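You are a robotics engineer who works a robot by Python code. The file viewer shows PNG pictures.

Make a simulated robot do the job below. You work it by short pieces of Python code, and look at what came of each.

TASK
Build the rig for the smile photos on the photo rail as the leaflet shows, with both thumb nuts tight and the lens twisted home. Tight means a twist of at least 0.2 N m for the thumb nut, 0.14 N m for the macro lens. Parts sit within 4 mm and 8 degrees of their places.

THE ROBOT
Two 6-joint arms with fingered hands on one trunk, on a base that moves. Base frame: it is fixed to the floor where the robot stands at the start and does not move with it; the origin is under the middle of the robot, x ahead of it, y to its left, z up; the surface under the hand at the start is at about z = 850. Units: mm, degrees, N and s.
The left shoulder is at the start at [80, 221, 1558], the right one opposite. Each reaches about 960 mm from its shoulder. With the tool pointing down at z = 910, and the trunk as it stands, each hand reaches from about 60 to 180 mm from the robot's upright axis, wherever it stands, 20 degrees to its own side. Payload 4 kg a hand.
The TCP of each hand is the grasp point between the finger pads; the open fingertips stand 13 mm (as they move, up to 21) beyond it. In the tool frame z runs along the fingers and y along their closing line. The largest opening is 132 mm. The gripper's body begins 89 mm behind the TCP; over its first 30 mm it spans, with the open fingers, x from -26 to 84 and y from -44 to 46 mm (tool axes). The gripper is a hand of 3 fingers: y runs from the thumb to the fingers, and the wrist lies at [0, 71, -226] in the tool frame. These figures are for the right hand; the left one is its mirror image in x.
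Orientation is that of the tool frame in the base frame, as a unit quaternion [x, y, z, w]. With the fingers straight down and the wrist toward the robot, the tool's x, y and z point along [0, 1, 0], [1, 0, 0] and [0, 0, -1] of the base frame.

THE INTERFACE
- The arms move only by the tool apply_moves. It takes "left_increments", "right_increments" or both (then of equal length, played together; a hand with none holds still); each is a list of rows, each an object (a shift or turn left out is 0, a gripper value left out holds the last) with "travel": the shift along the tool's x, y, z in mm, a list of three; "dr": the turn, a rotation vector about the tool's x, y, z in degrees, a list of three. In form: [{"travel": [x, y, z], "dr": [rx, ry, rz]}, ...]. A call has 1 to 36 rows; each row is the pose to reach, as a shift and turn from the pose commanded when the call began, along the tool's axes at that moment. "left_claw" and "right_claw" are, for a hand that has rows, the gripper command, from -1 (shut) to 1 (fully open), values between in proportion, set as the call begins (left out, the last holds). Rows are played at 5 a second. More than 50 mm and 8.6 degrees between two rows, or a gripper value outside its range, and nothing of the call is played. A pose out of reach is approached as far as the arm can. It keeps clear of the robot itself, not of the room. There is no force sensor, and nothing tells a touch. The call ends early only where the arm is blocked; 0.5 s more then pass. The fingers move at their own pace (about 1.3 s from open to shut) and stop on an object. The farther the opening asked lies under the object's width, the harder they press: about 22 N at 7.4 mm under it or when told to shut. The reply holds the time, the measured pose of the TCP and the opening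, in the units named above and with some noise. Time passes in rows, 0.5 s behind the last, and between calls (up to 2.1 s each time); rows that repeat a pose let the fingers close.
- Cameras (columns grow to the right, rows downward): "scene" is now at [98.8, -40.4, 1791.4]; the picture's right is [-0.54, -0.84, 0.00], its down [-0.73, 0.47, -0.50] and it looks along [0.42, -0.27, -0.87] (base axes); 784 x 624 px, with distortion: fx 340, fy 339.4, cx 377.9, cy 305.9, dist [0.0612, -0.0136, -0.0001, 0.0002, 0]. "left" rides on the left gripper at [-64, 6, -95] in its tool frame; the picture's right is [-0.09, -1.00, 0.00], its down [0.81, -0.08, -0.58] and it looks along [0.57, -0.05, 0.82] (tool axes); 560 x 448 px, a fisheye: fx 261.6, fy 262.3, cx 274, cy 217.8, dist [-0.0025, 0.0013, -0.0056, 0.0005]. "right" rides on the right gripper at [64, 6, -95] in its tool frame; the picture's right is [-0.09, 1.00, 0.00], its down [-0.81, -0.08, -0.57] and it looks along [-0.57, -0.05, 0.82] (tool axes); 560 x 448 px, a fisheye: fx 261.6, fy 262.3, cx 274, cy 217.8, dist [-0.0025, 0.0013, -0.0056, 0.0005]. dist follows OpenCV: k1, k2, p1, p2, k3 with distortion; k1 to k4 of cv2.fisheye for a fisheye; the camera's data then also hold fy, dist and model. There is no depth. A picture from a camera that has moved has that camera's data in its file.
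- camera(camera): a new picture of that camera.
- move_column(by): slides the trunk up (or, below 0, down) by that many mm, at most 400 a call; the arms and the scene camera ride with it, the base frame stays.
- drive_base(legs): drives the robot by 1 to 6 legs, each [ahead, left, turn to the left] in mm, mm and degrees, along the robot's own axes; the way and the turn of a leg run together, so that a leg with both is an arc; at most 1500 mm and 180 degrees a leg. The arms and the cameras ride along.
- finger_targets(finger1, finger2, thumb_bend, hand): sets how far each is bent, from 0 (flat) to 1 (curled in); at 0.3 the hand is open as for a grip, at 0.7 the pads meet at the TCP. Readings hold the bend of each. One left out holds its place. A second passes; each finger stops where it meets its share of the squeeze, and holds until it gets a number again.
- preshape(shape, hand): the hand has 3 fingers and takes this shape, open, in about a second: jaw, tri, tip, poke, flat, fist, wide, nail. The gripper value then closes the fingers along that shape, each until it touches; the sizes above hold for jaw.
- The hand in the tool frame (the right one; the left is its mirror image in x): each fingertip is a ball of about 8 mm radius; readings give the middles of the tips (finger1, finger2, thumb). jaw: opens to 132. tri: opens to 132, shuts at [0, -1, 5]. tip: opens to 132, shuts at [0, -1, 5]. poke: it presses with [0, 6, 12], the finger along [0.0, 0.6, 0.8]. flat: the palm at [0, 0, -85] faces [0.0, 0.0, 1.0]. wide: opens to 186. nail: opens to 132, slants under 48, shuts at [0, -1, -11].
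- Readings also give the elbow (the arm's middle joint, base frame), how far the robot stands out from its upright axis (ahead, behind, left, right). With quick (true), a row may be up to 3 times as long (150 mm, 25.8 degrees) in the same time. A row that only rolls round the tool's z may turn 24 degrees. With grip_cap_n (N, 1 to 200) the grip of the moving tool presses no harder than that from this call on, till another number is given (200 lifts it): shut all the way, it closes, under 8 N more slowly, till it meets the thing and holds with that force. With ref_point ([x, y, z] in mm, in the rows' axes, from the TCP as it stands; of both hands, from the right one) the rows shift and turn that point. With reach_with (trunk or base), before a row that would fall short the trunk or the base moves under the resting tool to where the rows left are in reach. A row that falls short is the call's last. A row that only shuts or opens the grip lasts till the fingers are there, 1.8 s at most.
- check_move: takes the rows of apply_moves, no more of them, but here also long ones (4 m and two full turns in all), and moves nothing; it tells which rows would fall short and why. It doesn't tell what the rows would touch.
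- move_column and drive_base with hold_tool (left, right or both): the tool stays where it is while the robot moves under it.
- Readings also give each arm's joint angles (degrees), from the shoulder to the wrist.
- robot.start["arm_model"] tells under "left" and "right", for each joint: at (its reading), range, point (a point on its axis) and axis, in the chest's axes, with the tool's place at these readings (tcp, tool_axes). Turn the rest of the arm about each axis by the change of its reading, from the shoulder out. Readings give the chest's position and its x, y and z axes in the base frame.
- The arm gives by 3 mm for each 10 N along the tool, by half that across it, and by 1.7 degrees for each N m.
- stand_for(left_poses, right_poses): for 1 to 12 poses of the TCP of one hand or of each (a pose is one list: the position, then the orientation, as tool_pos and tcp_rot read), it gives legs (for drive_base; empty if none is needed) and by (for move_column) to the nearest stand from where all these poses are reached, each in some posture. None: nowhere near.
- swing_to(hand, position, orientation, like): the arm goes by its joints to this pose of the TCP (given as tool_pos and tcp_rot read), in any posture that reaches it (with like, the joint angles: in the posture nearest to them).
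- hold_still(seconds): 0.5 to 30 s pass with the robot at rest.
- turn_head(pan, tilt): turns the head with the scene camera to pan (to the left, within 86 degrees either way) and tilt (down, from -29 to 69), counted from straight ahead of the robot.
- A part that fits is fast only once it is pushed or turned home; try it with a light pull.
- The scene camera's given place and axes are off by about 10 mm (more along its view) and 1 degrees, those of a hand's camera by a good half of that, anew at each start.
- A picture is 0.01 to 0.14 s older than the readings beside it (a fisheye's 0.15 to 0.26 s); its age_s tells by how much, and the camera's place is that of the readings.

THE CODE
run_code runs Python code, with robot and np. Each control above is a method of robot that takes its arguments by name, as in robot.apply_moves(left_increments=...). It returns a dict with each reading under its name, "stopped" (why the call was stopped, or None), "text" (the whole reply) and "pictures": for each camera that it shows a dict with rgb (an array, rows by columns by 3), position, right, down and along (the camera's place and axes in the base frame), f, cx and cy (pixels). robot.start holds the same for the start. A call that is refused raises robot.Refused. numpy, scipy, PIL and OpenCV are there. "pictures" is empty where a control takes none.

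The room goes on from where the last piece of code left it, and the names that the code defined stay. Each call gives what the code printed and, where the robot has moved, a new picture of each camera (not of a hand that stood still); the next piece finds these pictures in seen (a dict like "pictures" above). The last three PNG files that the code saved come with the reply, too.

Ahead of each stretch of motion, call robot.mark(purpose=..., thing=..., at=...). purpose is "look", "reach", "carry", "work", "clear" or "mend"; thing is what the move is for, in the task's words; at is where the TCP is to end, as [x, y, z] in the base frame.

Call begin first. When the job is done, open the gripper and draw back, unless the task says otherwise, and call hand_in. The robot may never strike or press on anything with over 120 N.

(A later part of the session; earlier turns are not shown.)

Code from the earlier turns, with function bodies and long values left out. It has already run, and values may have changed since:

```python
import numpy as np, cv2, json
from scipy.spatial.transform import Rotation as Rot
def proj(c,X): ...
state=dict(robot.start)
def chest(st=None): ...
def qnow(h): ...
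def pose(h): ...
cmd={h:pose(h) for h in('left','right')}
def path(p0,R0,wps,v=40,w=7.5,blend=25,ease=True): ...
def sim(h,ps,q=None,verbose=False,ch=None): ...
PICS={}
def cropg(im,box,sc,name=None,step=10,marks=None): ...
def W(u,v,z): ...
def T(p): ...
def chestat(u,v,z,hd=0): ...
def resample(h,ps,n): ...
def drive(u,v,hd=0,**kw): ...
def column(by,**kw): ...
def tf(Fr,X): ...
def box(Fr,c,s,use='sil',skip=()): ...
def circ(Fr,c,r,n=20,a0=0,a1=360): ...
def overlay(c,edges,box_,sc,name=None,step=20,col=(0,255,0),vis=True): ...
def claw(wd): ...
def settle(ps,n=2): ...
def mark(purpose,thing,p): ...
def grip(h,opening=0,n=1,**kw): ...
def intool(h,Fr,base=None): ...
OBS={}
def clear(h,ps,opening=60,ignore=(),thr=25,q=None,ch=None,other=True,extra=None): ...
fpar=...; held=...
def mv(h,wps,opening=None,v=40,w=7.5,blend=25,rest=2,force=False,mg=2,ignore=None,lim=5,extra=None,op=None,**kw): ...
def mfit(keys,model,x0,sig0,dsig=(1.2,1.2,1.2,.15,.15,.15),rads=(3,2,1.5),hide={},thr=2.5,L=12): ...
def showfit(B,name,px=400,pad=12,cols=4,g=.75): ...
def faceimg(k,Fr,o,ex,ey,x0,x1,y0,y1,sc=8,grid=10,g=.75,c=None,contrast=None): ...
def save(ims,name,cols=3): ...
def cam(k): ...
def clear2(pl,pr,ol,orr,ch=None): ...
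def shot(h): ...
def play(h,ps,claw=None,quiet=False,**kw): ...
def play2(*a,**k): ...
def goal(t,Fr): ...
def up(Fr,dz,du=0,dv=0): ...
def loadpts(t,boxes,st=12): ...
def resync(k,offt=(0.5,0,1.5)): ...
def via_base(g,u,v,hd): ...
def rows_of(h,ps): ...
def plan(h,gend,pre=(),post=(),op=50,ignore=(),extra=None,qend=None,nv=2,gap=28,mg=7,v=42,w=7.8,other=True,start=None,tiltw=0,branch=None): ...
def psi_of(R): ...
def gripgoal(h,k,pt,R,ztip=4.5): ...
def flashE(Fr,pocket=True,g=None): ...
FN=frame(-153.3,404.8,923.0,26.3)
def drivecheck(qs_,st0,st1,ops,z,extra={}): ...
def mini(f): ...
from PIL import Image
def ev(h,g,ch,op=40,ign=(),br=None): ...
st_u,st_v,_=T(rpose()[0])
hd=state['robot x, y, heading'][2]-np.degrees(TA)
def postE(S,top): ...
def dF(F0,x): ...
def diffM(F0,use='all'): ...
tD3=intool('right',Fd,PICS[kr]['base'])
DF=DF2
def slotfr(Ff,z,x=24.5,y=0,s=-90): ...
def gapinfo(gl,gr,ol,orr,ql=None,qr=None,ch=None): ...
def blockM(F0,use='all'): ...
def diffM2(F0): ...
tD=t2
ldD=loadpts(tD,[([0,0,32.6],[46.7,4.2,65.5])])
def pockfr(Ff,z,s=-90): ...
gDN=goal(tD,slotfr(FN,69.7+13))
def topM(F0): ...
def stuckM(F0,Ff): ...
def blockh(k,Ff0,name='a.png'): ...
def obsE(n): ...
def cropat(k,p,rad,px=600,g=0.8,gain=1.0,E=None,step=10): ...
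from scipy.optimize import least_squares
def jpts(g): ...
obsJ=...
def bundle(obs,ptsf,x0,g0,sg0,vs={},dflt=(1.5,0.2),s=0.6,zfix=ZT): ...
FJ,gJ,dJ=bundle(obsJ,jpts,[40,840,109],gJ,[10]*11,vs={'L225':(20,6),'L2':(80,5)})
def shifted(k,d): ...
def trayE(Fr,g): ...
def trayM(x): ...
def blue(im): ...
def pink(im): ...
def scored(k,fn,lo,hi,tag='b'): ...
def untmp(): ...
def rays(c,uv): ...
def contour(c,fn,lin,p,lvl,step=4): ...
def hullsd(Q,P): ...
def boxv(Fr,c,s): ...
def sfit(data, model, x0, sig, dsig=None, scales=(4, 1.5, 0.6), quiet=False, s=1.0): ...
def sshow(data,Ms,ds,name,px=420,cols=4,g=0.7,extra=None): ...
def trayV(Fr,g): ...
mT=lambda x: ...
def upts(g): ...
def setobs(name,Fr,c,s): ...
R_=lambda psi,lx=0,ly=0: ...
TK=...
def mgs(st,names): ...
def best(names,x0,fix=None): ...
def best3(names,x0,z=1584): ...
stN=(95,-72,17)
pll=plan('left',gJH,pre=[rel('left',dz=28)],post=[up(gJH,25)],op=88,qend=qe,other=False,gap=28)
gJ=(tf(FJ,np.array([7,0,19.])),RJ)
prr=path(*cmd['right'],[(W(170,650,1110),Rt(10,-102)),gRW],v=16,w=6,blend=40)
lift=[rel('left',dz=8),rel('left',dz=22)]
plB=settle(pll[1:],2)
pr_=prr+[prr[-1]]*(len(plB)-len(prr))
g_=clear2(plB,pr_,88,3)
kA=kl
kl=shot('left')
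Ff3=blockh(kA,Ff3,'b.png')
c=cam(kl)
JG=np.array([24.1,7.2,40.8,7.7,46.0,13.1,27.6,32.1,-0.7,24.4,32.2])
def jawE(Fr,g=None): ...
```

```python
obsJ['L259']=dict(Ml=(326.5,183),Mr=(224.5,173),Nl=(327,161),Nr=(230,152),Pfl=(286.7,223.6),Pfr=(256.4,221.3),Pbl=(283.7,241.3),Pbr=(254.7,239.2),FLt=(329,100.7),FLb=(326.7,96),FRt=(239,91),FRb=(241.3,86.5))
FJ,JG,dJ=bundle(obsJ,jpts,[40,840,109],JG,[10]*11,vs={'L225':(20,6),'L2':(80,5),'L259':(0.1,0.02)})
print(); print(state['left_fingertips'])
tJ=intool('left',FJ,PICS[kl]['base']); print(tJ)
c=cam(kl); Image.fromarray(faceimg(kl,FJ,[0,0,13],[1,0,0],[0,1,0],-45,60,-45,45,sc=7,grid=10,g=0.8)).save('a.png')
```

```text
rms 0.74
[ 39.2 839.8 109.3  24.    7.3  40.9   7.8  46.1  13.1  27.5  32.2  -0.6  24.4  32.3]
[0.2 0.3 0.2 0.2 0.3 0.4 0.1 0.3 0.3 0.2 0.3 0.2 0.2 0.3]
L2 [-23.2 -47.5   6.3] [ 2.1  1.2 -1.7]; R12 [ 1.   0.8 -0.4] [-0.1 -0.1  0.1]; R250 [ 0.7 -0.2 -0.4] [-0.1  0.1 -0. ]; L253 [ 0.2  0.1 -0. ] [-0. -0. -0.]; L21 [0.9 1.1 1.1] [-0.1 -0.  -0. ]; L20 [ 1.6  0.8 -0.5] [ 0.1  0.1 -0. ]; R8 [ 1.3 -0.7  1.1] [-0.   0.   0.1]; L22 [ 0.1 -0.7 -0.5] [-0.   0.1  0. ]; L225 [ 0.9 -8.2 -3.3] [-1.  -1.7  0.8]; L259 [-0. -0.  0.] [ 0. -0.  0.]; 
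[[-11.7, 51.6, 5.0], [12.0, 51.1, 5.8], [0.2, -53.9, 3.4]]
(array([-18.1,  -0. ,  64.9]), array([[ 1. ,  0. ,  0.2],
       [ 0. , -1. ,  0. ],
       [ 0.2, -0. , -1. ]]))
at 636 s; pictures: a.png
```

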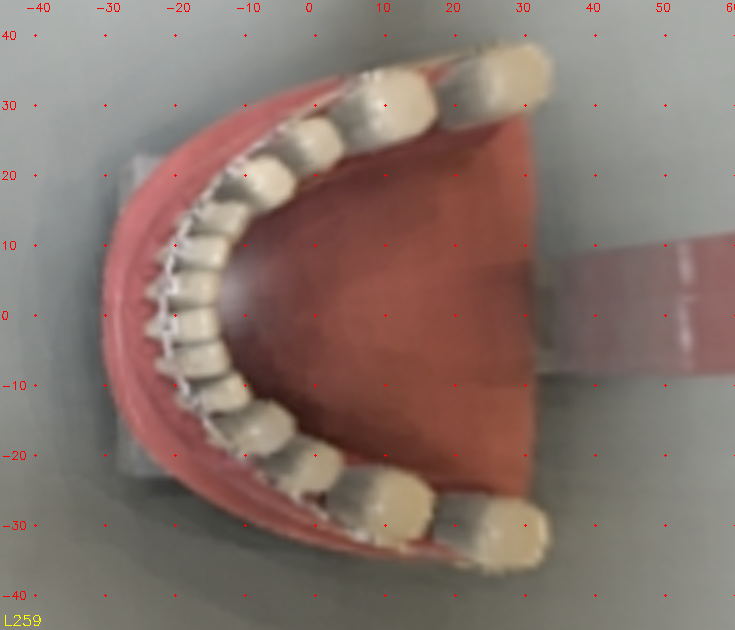

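```python
print(mini(column))
z0=chest()[0][2]
mark('reach','lower jaw model',tf(FJ,np.array([9,0,17.])))
r=column(-40)
print(chest()[0][2]-z0,[T(cmd[h][0]) for h in cmd],[T(pose(h)[0]) for h in cmd])
kl=shot('left'); c=cam(kl)
save([cropg((255*(c['rgb']/255.)**0.7).astype(np.uint8),(170,90,390,300),4),overlay(c,jawE(FJ),(170,90,390,300),4,step=10)],'a.png',cols=2)
```

```text
upd robot .move_column () 'by' float by (1) m1 kw (1) (1) →r; cmd FOR →h; kw .get 'hold_tool' (1) h 'both' t2 J cmd h [] 0 [] 0 0 by l3 + cmd h [] 1 [] t2 cmd h →; show r, h (2) J print 'chest' state 'chest position' [] state 'trunk travel left (down, up)' [] (3) r RET ;
left t 636.9 pos [ 788.2 -308.3  879.6] d_cmd [-1.7 -0.6  0.8] rot_err [-0.1  0.1 -0. ] w 88.5 stopped None q [-32.2  41.5   0.   36.1 -35.1 -99.4 -41.7]
right t 636.9 pos [ 498.1 -413.1 1025.7] d_cmd [-1.5  0.9 -2.3] rot_err [-0.2 -0.1 -0.2] w 1.0 stopped None q [   5.4  -19.5    0.   141.2   39.5 -101.4  113.2]
chest [184.6, -172.6, 1469.7] [-719.0, 121.0]
-36.399999999999864 [array([ 38.2, 846.9, 878.8]), array([ 232.,  606., 1028.])] [array([ 39.3, 845.4, 879.6]), array([ 231.6,  604.3, 1025.7])]
L260
at 637 s; pictures: scene, right, left, a.png
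```

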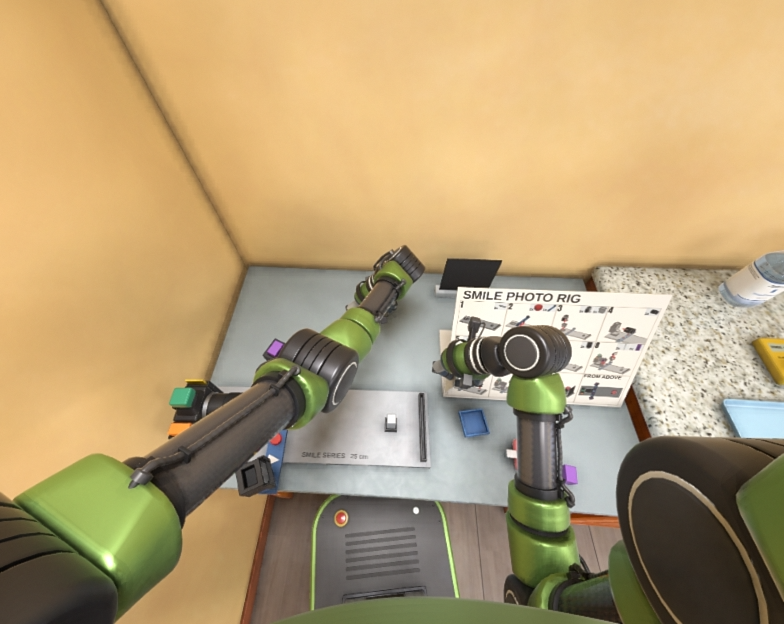

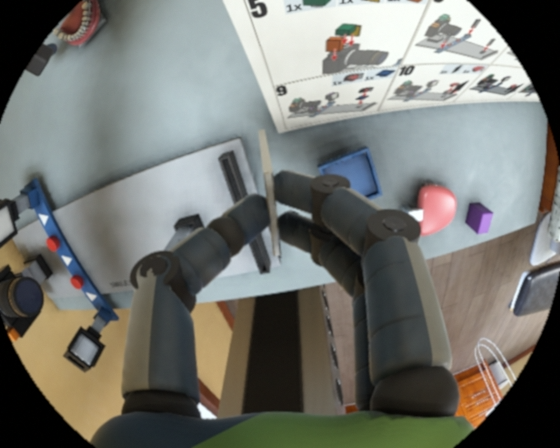

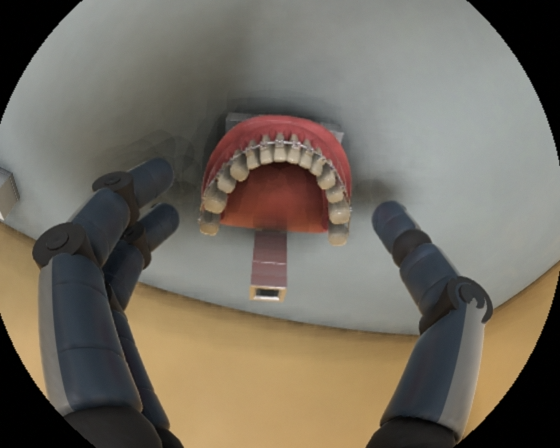

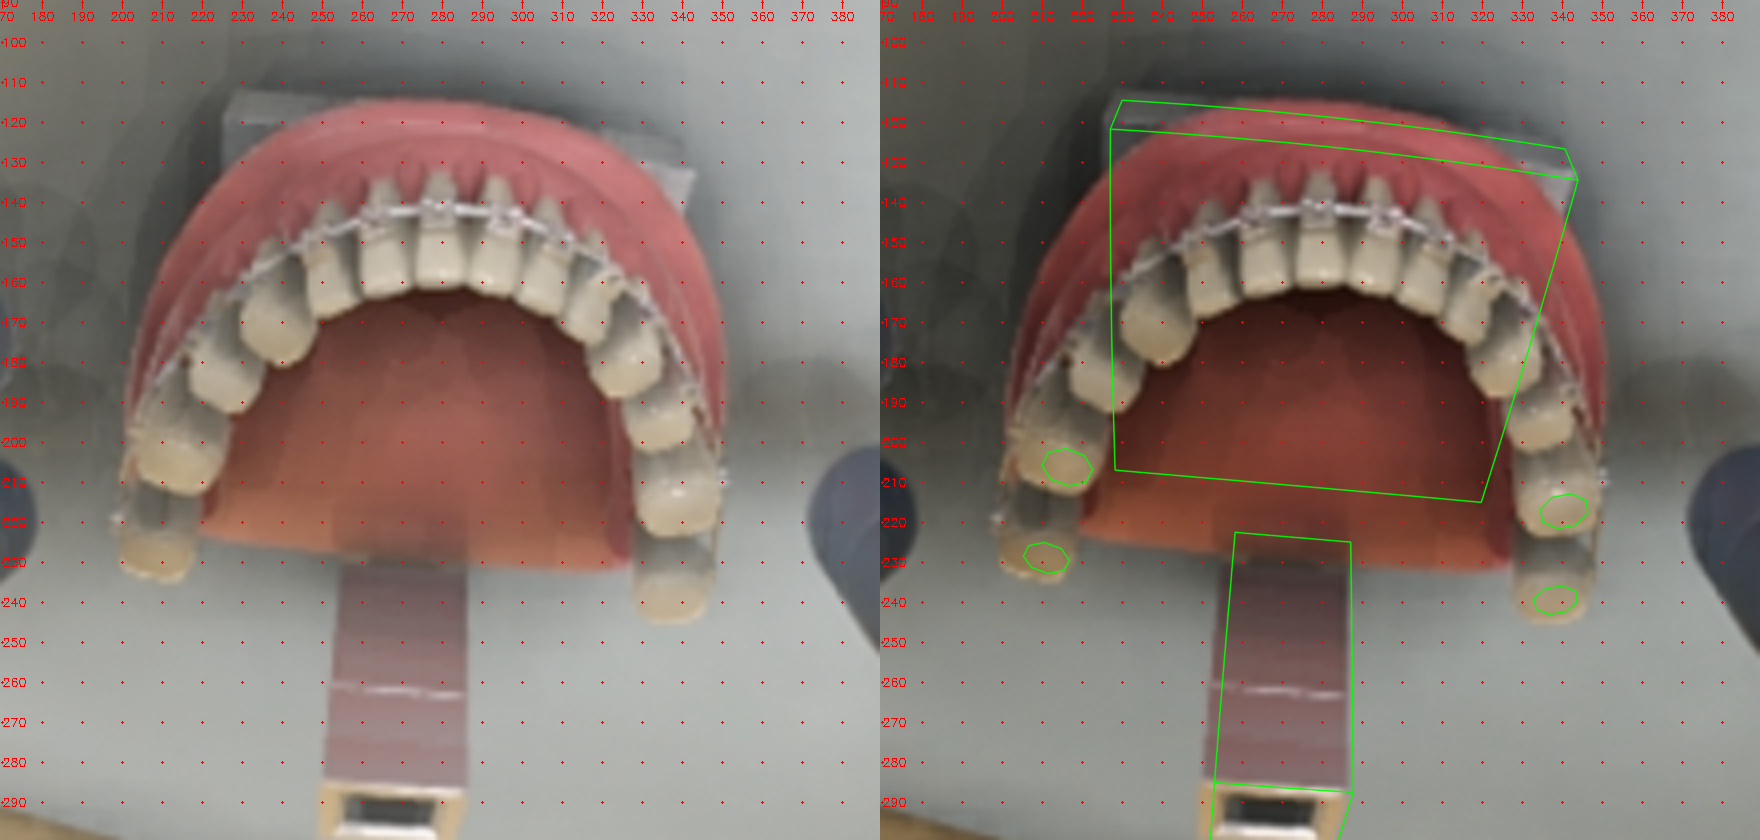

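```python
def pnp(k,F0,P3,obs,sig=(3,3,1.5,2,0.5,0.5),s=0.7,quiet=False):
    c=cam(k); names=list(obs); U=np.array([obs[n] for n in names],float); X=np.array([P3[n] for n in names],float)
    def res(x):
        Fr=dF(F0,x); return np.r_[((proj(c,Fr[0]+X@Fr[1].T)-U)/s).ravel(),x/np.array(sig)]
    o=least_squares(res,np.zeros(6),loss='soft_l1'); Fr=dF(F0,o.x); t=intool(PICS[k]['h'],Fr,PICS[k]['base'])
    if not quiet: print('x',o.x.round(2),'rms',np.sqrt(np.mean((o.fun[:-6]*s)**2)).round(2),'pose',fpar(Fr).round(1),'in hand',t[0].round(1))
    return Fr,t
FJ2,tJ=pnp(kl,FJ,jpts(JG),dict(FRb=(228,112),FRt=(225.3,119.5),FLb=(339.5,124.5),FLt=(343,132.3),Pfr=(250.5,285),Pfl=(286,287.3),Ml=(337,240),Mr=(208.5,229),Nl=(339,217),Nr=(214,206)))
RJ=R_(fpar(FJ2)[3]-180,1.3,9)
g=gripgoal('left',kl,tf(FJ2,np.array([9,0,13.0]))+RJ@np.array([0,0.8,0]),RJ,ztip=4.6); print(T(g[0]),T(cmd['left'][0]))
Ft=(g[0]-(PICS[kl]['cmd'][0]-PICS[kl]['base'][0]),g[1])
for p in state['left_fingertips']: print((FJ2[1].T@(Ft[0]+Ft[1]@np.array(p)-FJ2[0])).round(1))
ps=settle(path(*cmd['left'],[g],v=5),2); print(robot.check_move(left_increments=rows_of('left',ps))['text'])
```

```text
x [-1.2 -0.9  0.7 -0.3 -0.1  0.2] rms 0.43 pose [ 40.5 839.  852.5 109.   -0.1   0.2] in hand [-11.6   0.4  25.7]
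[ 38.9 849.  868.8] [ 38.2 846.9 878.8]
[ -2.5 -52.3   9.4]
[ 21.  -51.9  12.4]
[ 9.  53.1 15.5]
every row is in reach
left fingertips at the last pose, as now bent (base frame): [[779.0, -360.0, 861.0], [803.0, -360.0, 865.0], [790.0, -255.0, 867.0]]
at 637 s; pictures: scene
```

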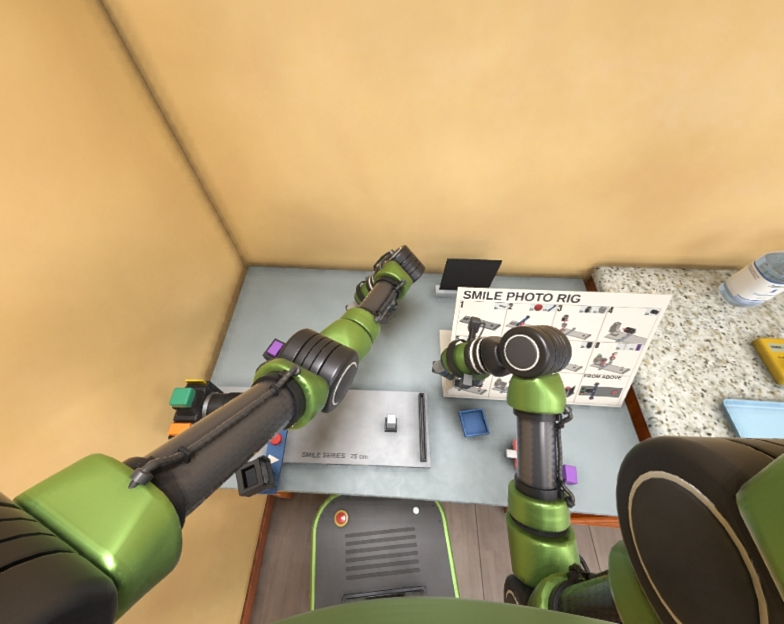

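```python
RJ=R_(fpar(FJ2)[3]-180,-1.2,9)
g=gripgoal('left',kl,tf(FJ2,np.array([9,0,12.8]))+RJ@np.array([0,0.8,0]),RJ,ztip=4.6)
Ft=(g[0]-(PICS[kl]['cmd'][0]-PICS[kl]['base'][0]),g[1])
for p in state['left_fingertips']: print((FJ2[1].T@(Ft[0]+Ft[1]@np.array(p)-FJ2[0])).round(1))
mv('left',[g],v=5,rest=1)
grip('left',0,n=3,grip_cap_n=16)
kl=shot('left'); c=cam(kl)
save([cropg((255*(c['rgb']/255.)**0.7).astype(np.uint8),(170,100,390,330),4),overlay(c,jawE(FJ2),(170,100,390,330),4,step=10)],'a.png',cols=2)
```

```text
[ -2.5 -52.4  11.5]
[ 21.  -51.9  14.5]
[ 9.  53.1 13. ]
left t 638.0 T [ 38.5 847.3 870.1] d [-0.2 -1.7  1.5] w 88.5 mg 17.3
left t 639.9 pos [ 790.3 -307.9  870. ] d_cmd [-1.4  0.9  1.4] rot_err [ 0.  -0.3  0.2] w 60.3 stopped None q [-31.4  43.7   0.   30.7 -33.4 -96.3 -41.3]
   T [ 38.3 847.3 870. ] tips [[-11.7, 35.8, 5.2], [12.8, 39.6, 4.4], [0.4, -39.2, 3.6]]
L261
at 640 s; pictures: scene, left, a.png
```

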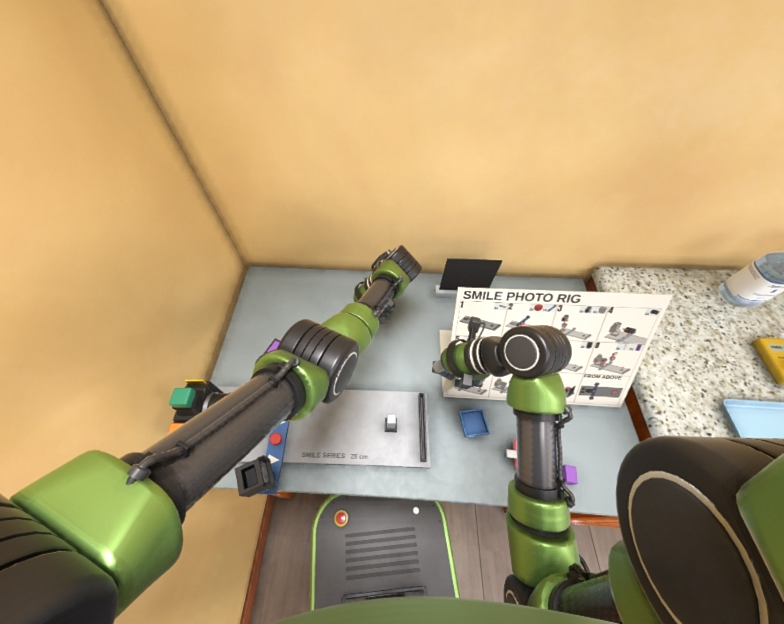

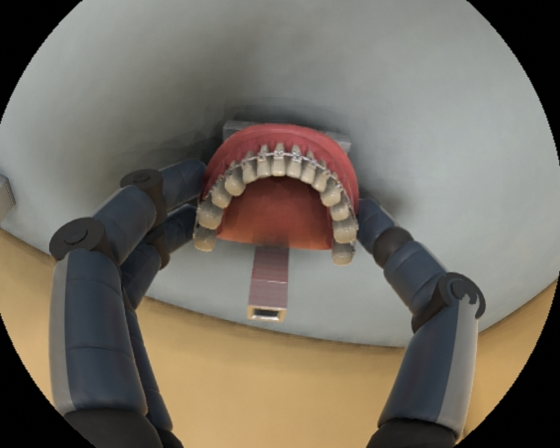

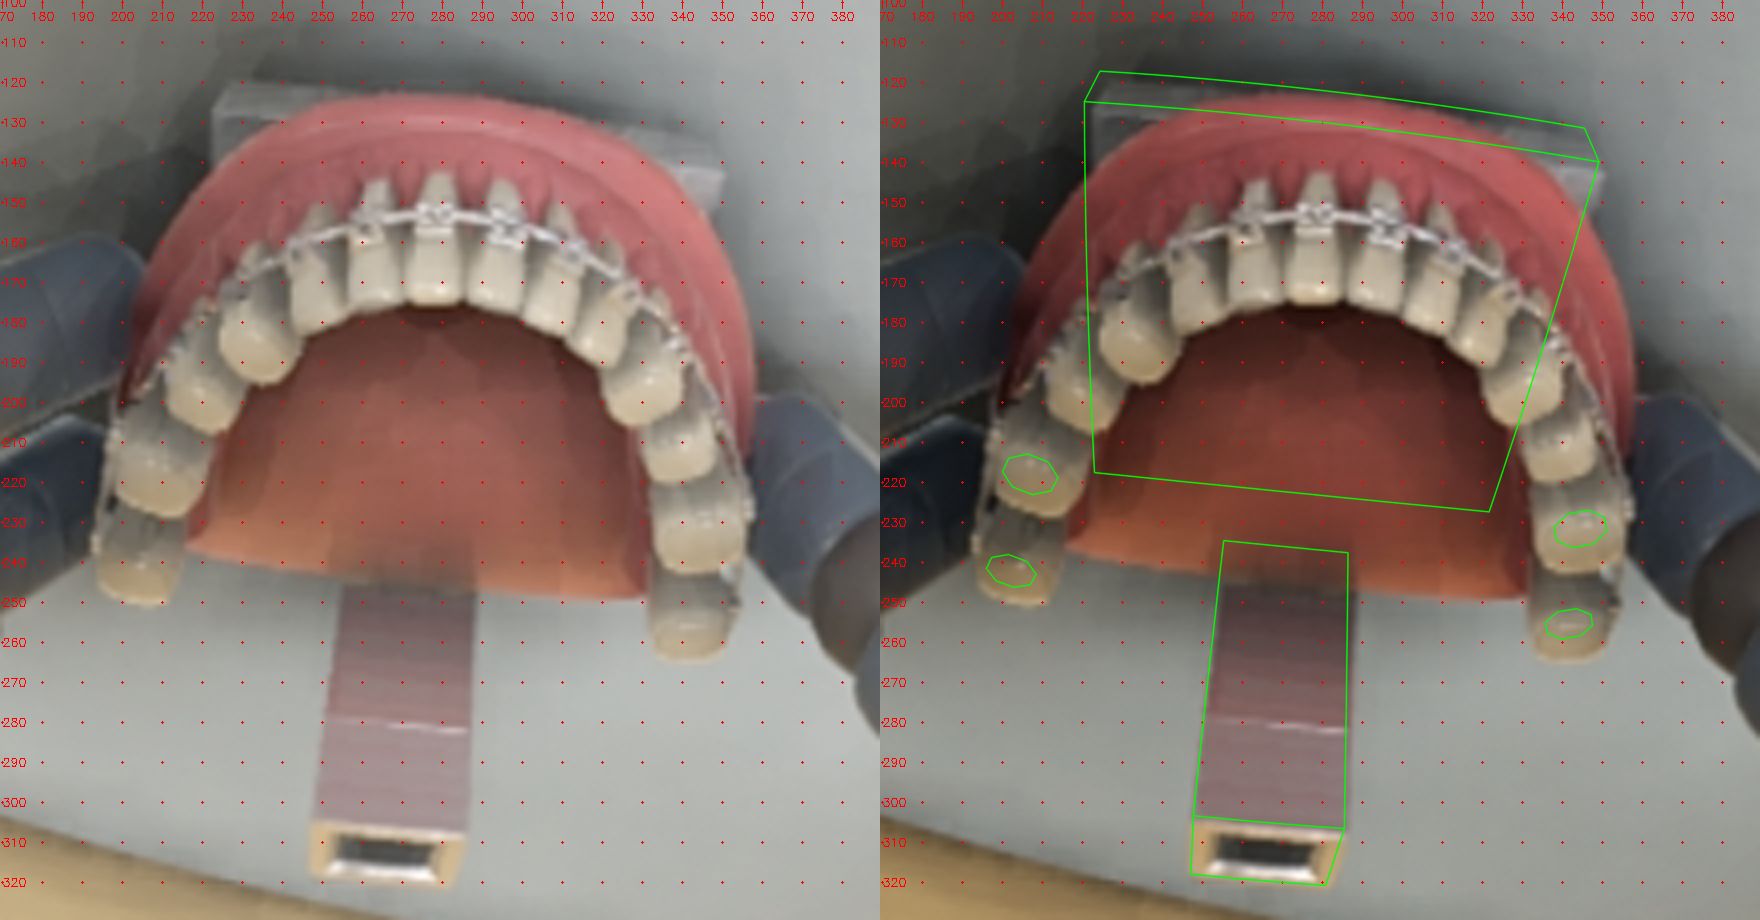

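```python
FJ3,tJ=pnp(kl,FJ2,jpts(JG),dict(FRb=(226.7,119.7),FRt=(222.5,128),FLb=(347,134),FLt=(350.5,142.3),Pfr=(248,304.3),Pfl=(286.5,307.7),Pbr=(247,319),Pbl=(282.7,322),Ml=(342,259),Mr=(204,245),Nl=(344,235),Nr=(209.5,221)))
kJ=kl; OBS.pop('ljaw'); OBS.pop('ljpost')
mark('carry','lower jaw model (picked up early)',cmd['left'][0]+W(0,0,118))
r=column(118)
kl=shot('left'); c=cam(kl)
save([cropg((255*(c['rgb']/255.)**0.7).astype(np.uint8),(170,100,390,330),4),overlay(c,jawE(held(kl,tJ)),(170,100,390,330),4,step=10)],'a.png',cols=2)
print(state['left_fingertips'])
```

```text
x [ 1.1  0.7  0.1 -0.1  0.2  0.3] rms 0.63 pose [ 39.5 839.8 852.7 108.8   0.1   0.5] in hand [-10.5  -0.5  15.8]
left t 642.0 pos [ 790.1 -307.5  987.8] d_cmd [-1.6  1.3  1.2] rot_err [ 0.1 -0.3  0.2] w 60.2 stopped None q [-31.4  43.6   0.   31.1 -33.4 -96.6 -41.5]
right t 642.0 pos [ 498.3 -412.1 1143.7] d_cmd [-1.3  1.9 -2.3] rot_err [-0.2 -0.  -0.2] w 1.1 stopped None q [   5.4  -19.5    0.   141.3   39.5 -101.5  113.3]
chest [185.3, -173.0, 1585.2] [-837.0, 3.0]
L262
[[-11.7, 35.8, 5.2], [12.8, 39.6, 4.4], [0.4, -39.2, 3.6]]
at 642 s; pictures: scene, right, left, a.png
```

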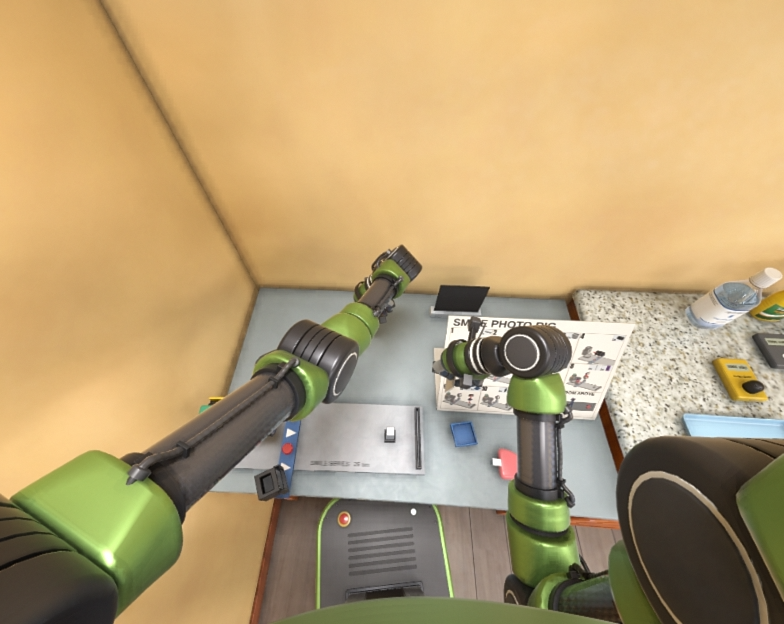

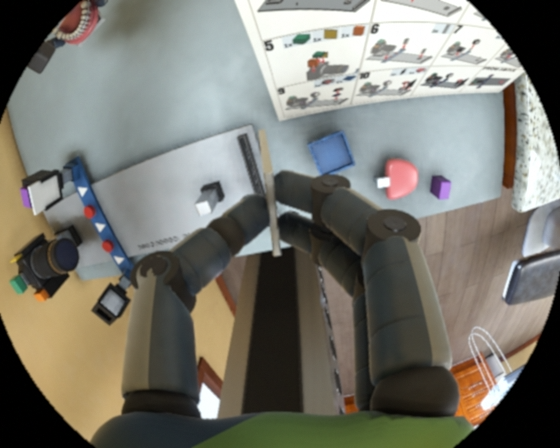

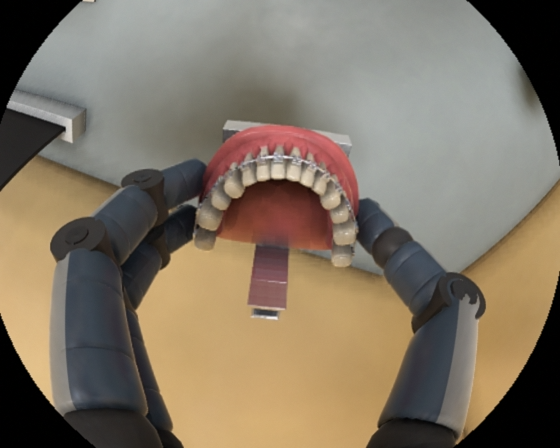

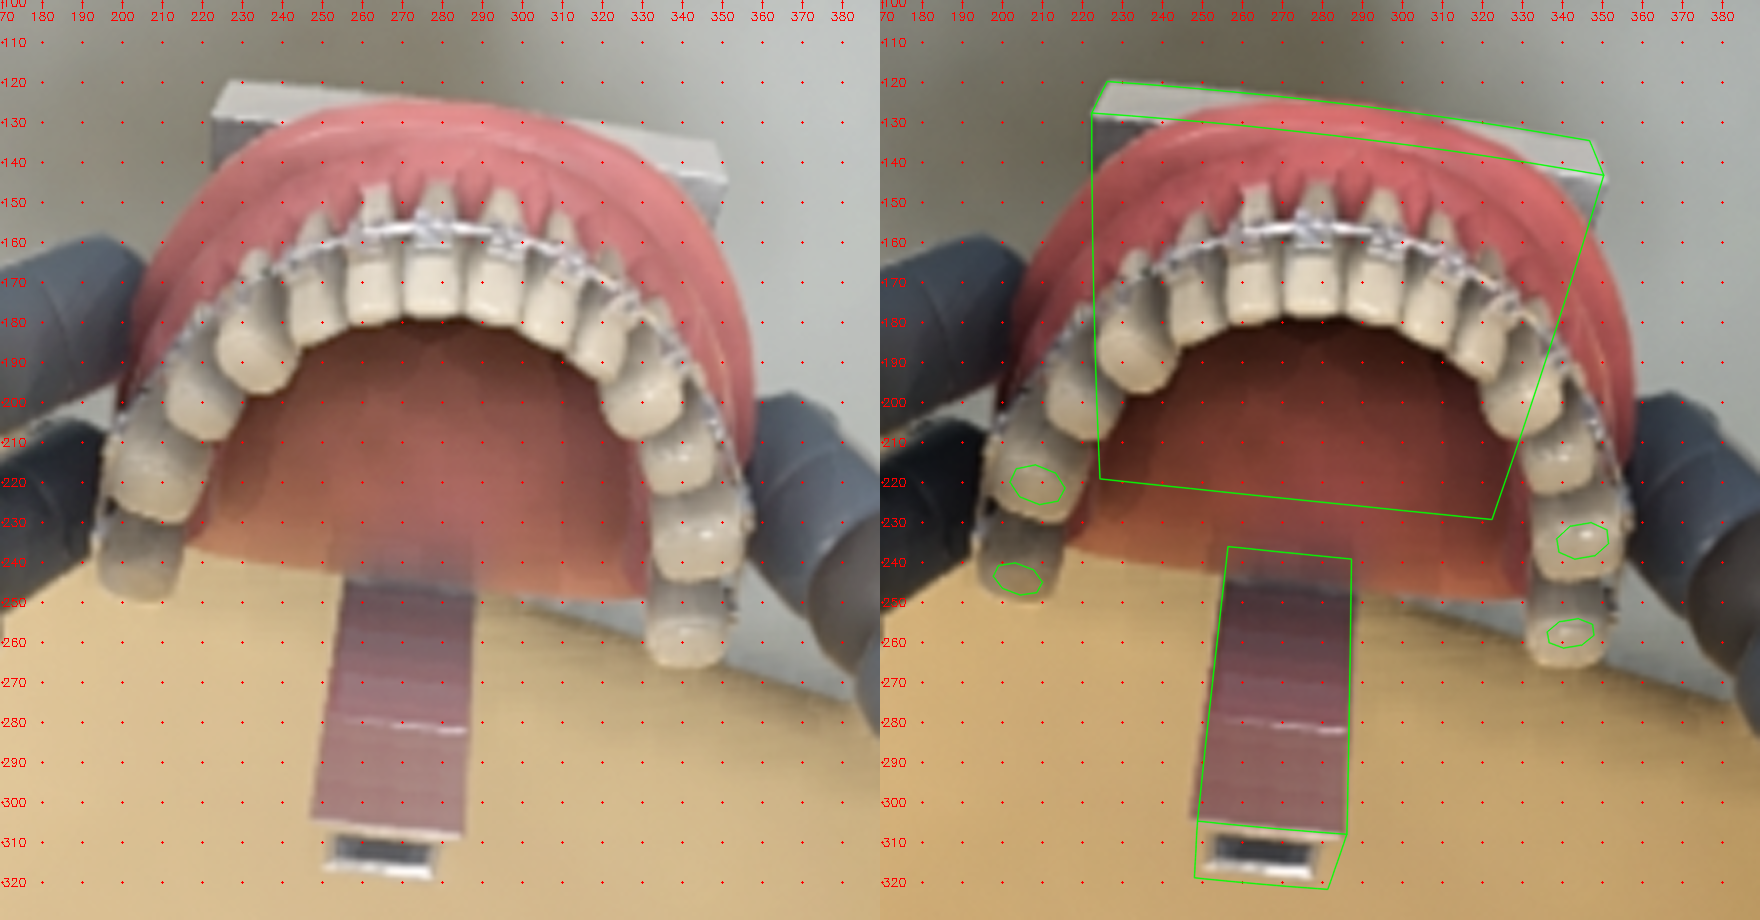

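```python
ldJ=loadpts(tJ,[([0,0,16.5],[61,66,33]),([41,0,27],[16,16,38])])
zN=1586; chN=chestat(95,-72,zN,17)
for (u,v,z,psi) in ((-200,180,1110,-125),(-180,200,1110,-125),(-190,190,1100,-110),(-170,170,1100,-110)):
    g=(W(u,v,z),R_(psi,-1.2,9)); e=ev('left',g,chN,62)
    gF_=via_base(g,*stN)
    print((u,v,z,psi),e,[gapinfo(g,TK[n][1],62,30,ch=chN)[0][0] for n in ('dH','dS','pS','pH','tH')] if e!='--' else '','at F',T(gF_[0]).round(0),psi_of(gF_[1]),ev('left',gF_,chest(),62))
gPk=via_base((W(-185,185,1105),R_(-115,-1.2,9)),*stN)
pll=plan('left',gPk,op=62,extra=ldJ,other=True,gap=45)
m=clear('left',pll,62,extra=ldJ,thr=70)
qL=sim('left',pll)[1][-1]
drivecheck({'left':qL,'right':qnow('right')},(st_u,st_v,hd),stN,{'left':62,'right':3},zN,extra={'left':ldJ,'right':ldD})
```

```text
(-200, 180, 1110, -125) m4 e56 j4=142 j6=-78 j7=-132 {} [168, 167, 107, 108, 280] at F [-150.  525. 1110.] -133.8 m5 e55 j4=141 j6=-78 j7=-133 {}
(-180, 200, 1110, -125) m6 e64 j4=140 j6=-82 j7=-127 {} [143, 141, 82, 83, 258] at F [-127.  541. 1110.] -133.8 m7 e62 j4=139 j6=-82 j7=-127 {}
(-190, 190, 1100, -110) m8 e67 j4=138 j6=-88 j7=-112 {} [135, 142, 96, 99, 250] at F [-139.  533. 1100.] -118.8 m8 e65 j4=138 j6=-88 j7=-113 {}
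(-170, 170, 1100, -110) m6 e81 j4=140 j6=-90 j7=-106 {} [132, 134, 111, 106, 235] at F [-122.  510. 1100.] -118.8 m6 e78 j4=140 j6=-90 j7=-107 {}
plan 3s 11 [(33, 839, 990), (-17, 740, 1031), (-74, 638, 1067), (-129, 538, 1100)]
left rows 11 margin 7.2 err 0.0 near {('flashF', 'fin'): (57, 5), ('diffF', 'fin'): (45, 5), ('flashF', 'load'): (57, 5), ('diffF', 'load'): (47, 5), ('purpF', 'fin'): (59, 6), ('purpF', 'load'): (62, 6)} qend [ -16.  -28.    0.  140.  -31.  -86. -118.]
left {}
right {}
at 642 s; pictures: none, as the robot has not moved
```

```python
mark('carry','second diffuser to the near flash head (lower jaw held ready)',gDN[0])
play('left',resample('left',pll,13))
r=drive(*stN)
kl=shot('left'); resync(kl); kr=shot('right'); resync(kr)
print(T(cmd['left'][0]),T(cmd['right'][0]),state['left_gripper_width'],state['right_gripper_width'],chest()[0])
```

```text
left t 645.9 pos [ 539.7  -40.8 1105.8] d_cmd [-2.8  0.9  0.8] rot_err [-0.  -0.3  0. ] w 59.5 stopped None q [ -16.9  -28.7    0.   140.8  -31.3  -86.5 -117. ]
ok [-96.0, -65.8, -2.0] [ 93.1 -69.8   0. ]
left t 648.1 pos [ 243.2  115.8 1106.2] d_cmd [5.  0.5 1.2] rot_err [ 0.1 -0.1 -0.2] w 59.5 stopped None q [ -16.9  -28.8    0.   140.8  -31.3  -86.3 -117. ]
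right t 648.1 pos [ 255.7 -256.8 1143.2] d_cmd [ 4.9  2.5 -2.8] rot_err [-0.2 -0.  -0.5] w 1.1 stopped None q [   5.5  -19.3    0.   141.2   39.5 -101.6  113.3]
L263
R264
[-187.8  192.7 1107.5] [ 161.9  324.2 1145.3] 59.5 1.1 [ -89.9  -64.5 1586.3]
at 648 s; pictures: scene, right, left
```

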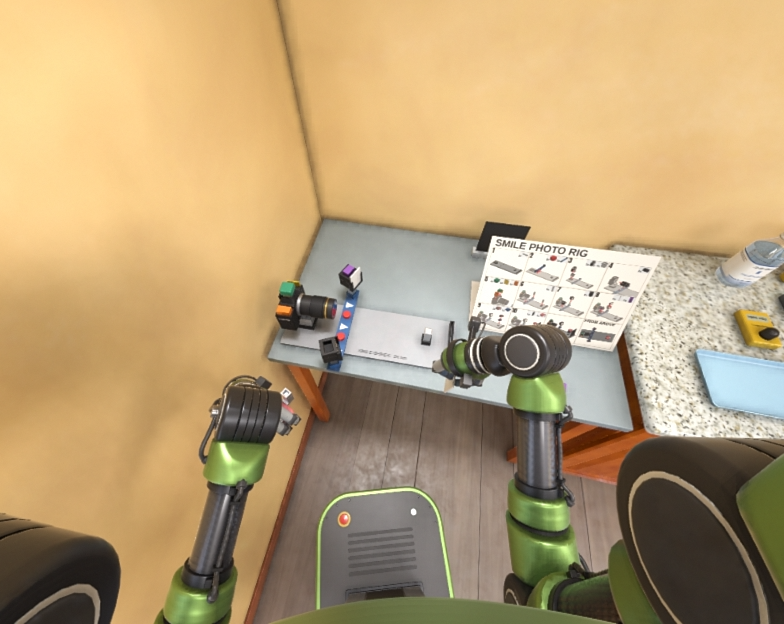

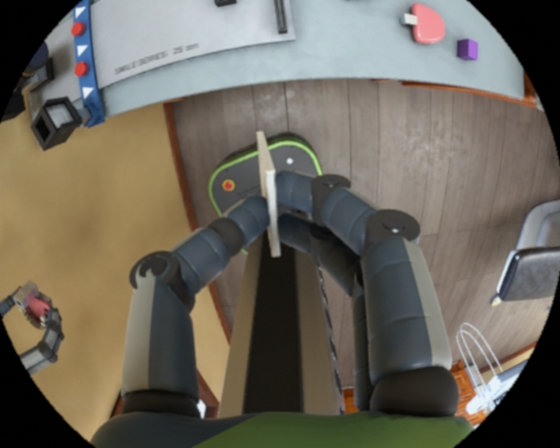

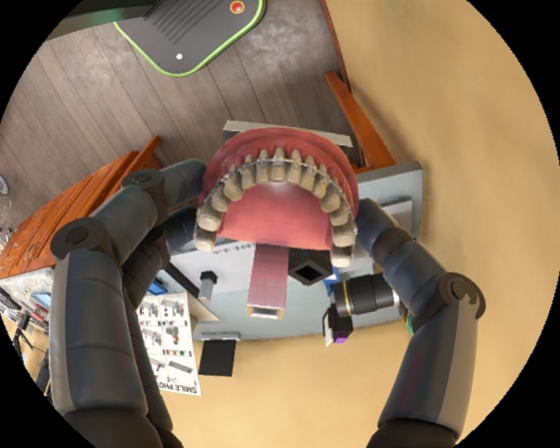

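```python
F0=held(kr,tD)
x,B=mfit([kr],diffM(F0),[0,0,0,0,0,0]+list(DF),(1,4,1,3,4,1.5,0.01,0.01,0.01),dsig=(),rads=(7,5,3,2,1.5),L=6)
showfit(B,'a.png',600)
Fd=dF(F0,x); tD=intool('right',Fd,PICS[kr]['base']); print(np.round(tD[0],2),np.degrees(Rot.from_matrix(tD[1]@np.diag([-1,1,-1])).as_rotvec()).round(1))
ldD=loadpts(tD,[([0,0,32.6],[46.7,4.2,65.5])])
gDN=goal(tD,slotfr(FN,69.7+13)); print(T(gDN[0]),psi_of(gDN[1]),ev('right',gDN,chest(),3))
pr=path(*cmd['right'],[up(gDN,26,du=45,dv=-5),gDN],v=26,w=6,blend=25)
m=clear('right',pr,3,extra=ldD,thr=50)
```

```text
n,med px [(42, 0.21)]
x [-0.5  4.3  1.4  0.1  5.6 -0.9 46.3  3.9 65.3]
sd [0.3 0.2 0.6 0.2 0.2 0.5 0.  0.  0. ]
[-0.4 -6.9 61.2] [ 4.4 -1.   0.4]
[-129.2  416.1 1067.3] -63.3 m24 e50 j4=82 j6=-90 j7=111 {}
right rows 14 margin 7.6 err 0.0 near {('flashN', 'load'): (13, 13)} qend [-28.  22.   0.  82.  33. -91. 112.]
at 648 s; pictures: a.png
```

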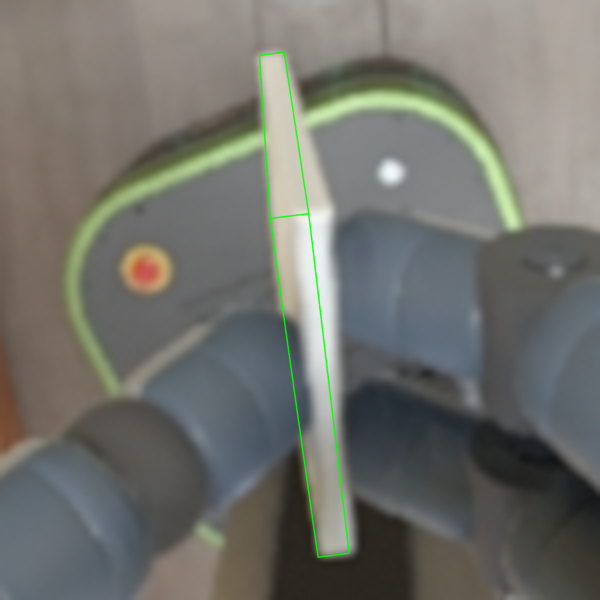

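```python
F0=dF(held(kr,tD3),[0,0.8,0,0,0.8,0])
x,B=mfit([kr],diffM(F0),[0,0,0,0,0,0]+list(DF),(1,1.5,1,1.5,1.5,1.0,0.01,0.01,0.01),dsig=(),rads=(2.5,2,1.5),L=6)
showfit(B,'a.png',600)
Fd=dF(F0,x); tD=intool('right',Fd,PICS[kr]['base']); print(np.round(tD[0],2),np.degrees(Rot.from_matrix(tD[1]@np.diag([-1,1,-1])).as_rotvec()).round(1))
ldD=loadpts(tD,[([0,0,32.6],[46.7,4.2,65.5])])
gDN=goal(tD,slotfr(FN,69.7+13)); print(T(gDN[0]),psi_of(gDN[1]),ev('right',gDN,chest(),3))
pr=path(*cmd['right'],[up(gDN,26,du=45,dv=-5),gDN],v=26,w=6,blend=25)
m=clear('right',pr,3,extra=ldD,thr=50)
```

```text
n,med px [(72, 0.12)]
x [-0.9 -0.7  1.  -0.9 -0.  -0.1 46.3  3.9 65.3]
sd [0.3 0.1 0.4 0.1 0.1 0.2 0.  0.  0. ]
[-0.3 -8.2 60.8] [ 6.7 -1.3  3.3]
[-130.   415.4 1067.1] -60.5 m22 e50 j4=81 j6=-92 j7=110 {}
right rows 14 margin 7.6 err 0.0 near {('flashN', 'load'): (13, 13)} qend [-29.  22.   0.  82.  32. -92. 110.]
at 648 s; pictures: a.png
```

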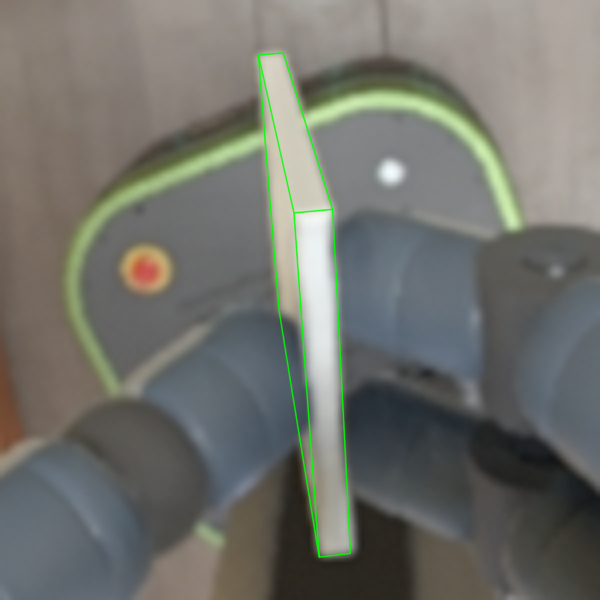

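```python
mark('carry','second diffuser to the near flash head',gDN[0])
play('right',settle(pr,2))
kr=shot('right'); c=cam(kr); Fd=held(kr,tD)
overlay(c,flashE(FN)[0]+box(Fd,[0,0,DF[2]/2],DF,'all'),(170,80,310,230),6,'a.png',step=10);
```

```text
right t 652.1 pos [ 430.1   -9.8 1067. ] d_cmd [-5.   0.2 -0.1] rot_err [-0.  -0.1  0. ] w 0.3 stopped None q [-29.1  21.2   0.   83.7  31.5 -93.  110.8]
R265
at 652 s; pictures: scene, right, left, a.png
```

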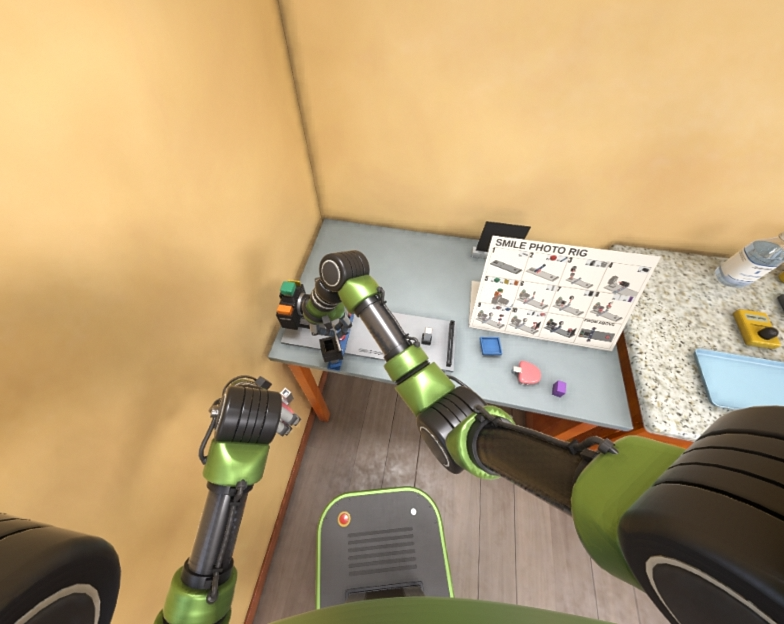

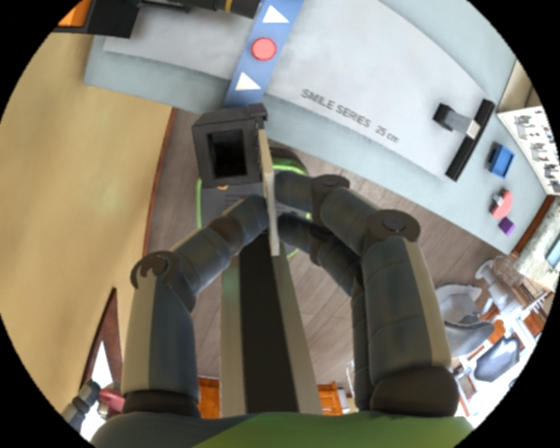

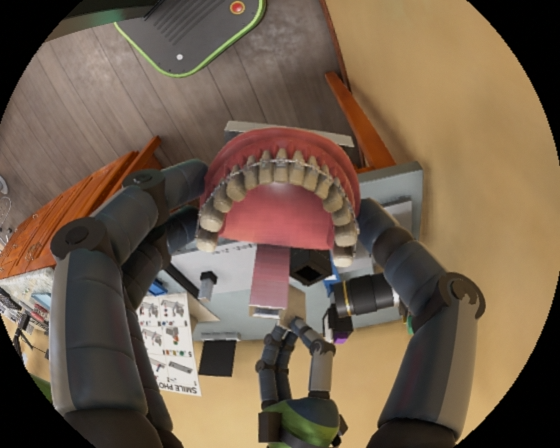

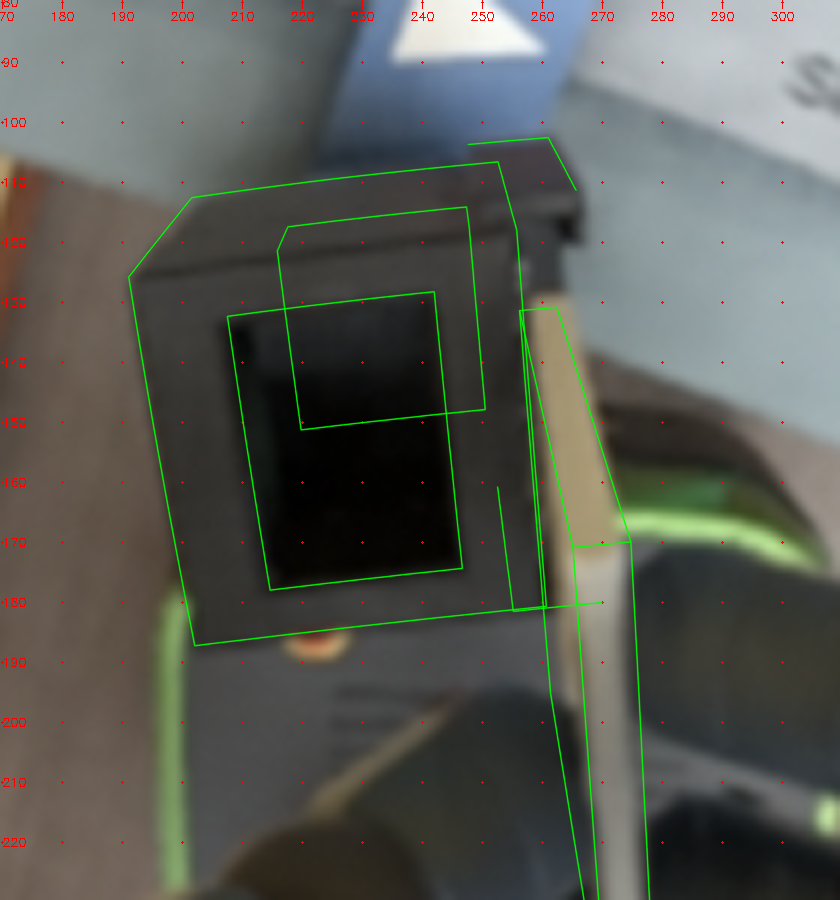

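```python
kl=shot('left'); print(state['left_fingertips'],state['left_gripper_width'],state['left_bend'])
ims=[]
for k in ('L261','L262','L263',kl):
    c=dict(cam(k)); c['rgb']=(255*(c['rgb']/255.)**0.75).astype(np.uint8)
    ims.append(overlay(c,jawE(held(k,tJ)),(170,105,385,330),4,step=10))
save(ims,'a.png',cols=2)
```

```text
L266
[[-11.9, 35.7, 5.0], [12.2, 39.0, 4.7], [0.2, -39.9, 4.0]] 60.2 [0.54, 0.51, 0.51]
at 652 s; pictures: a.png
```

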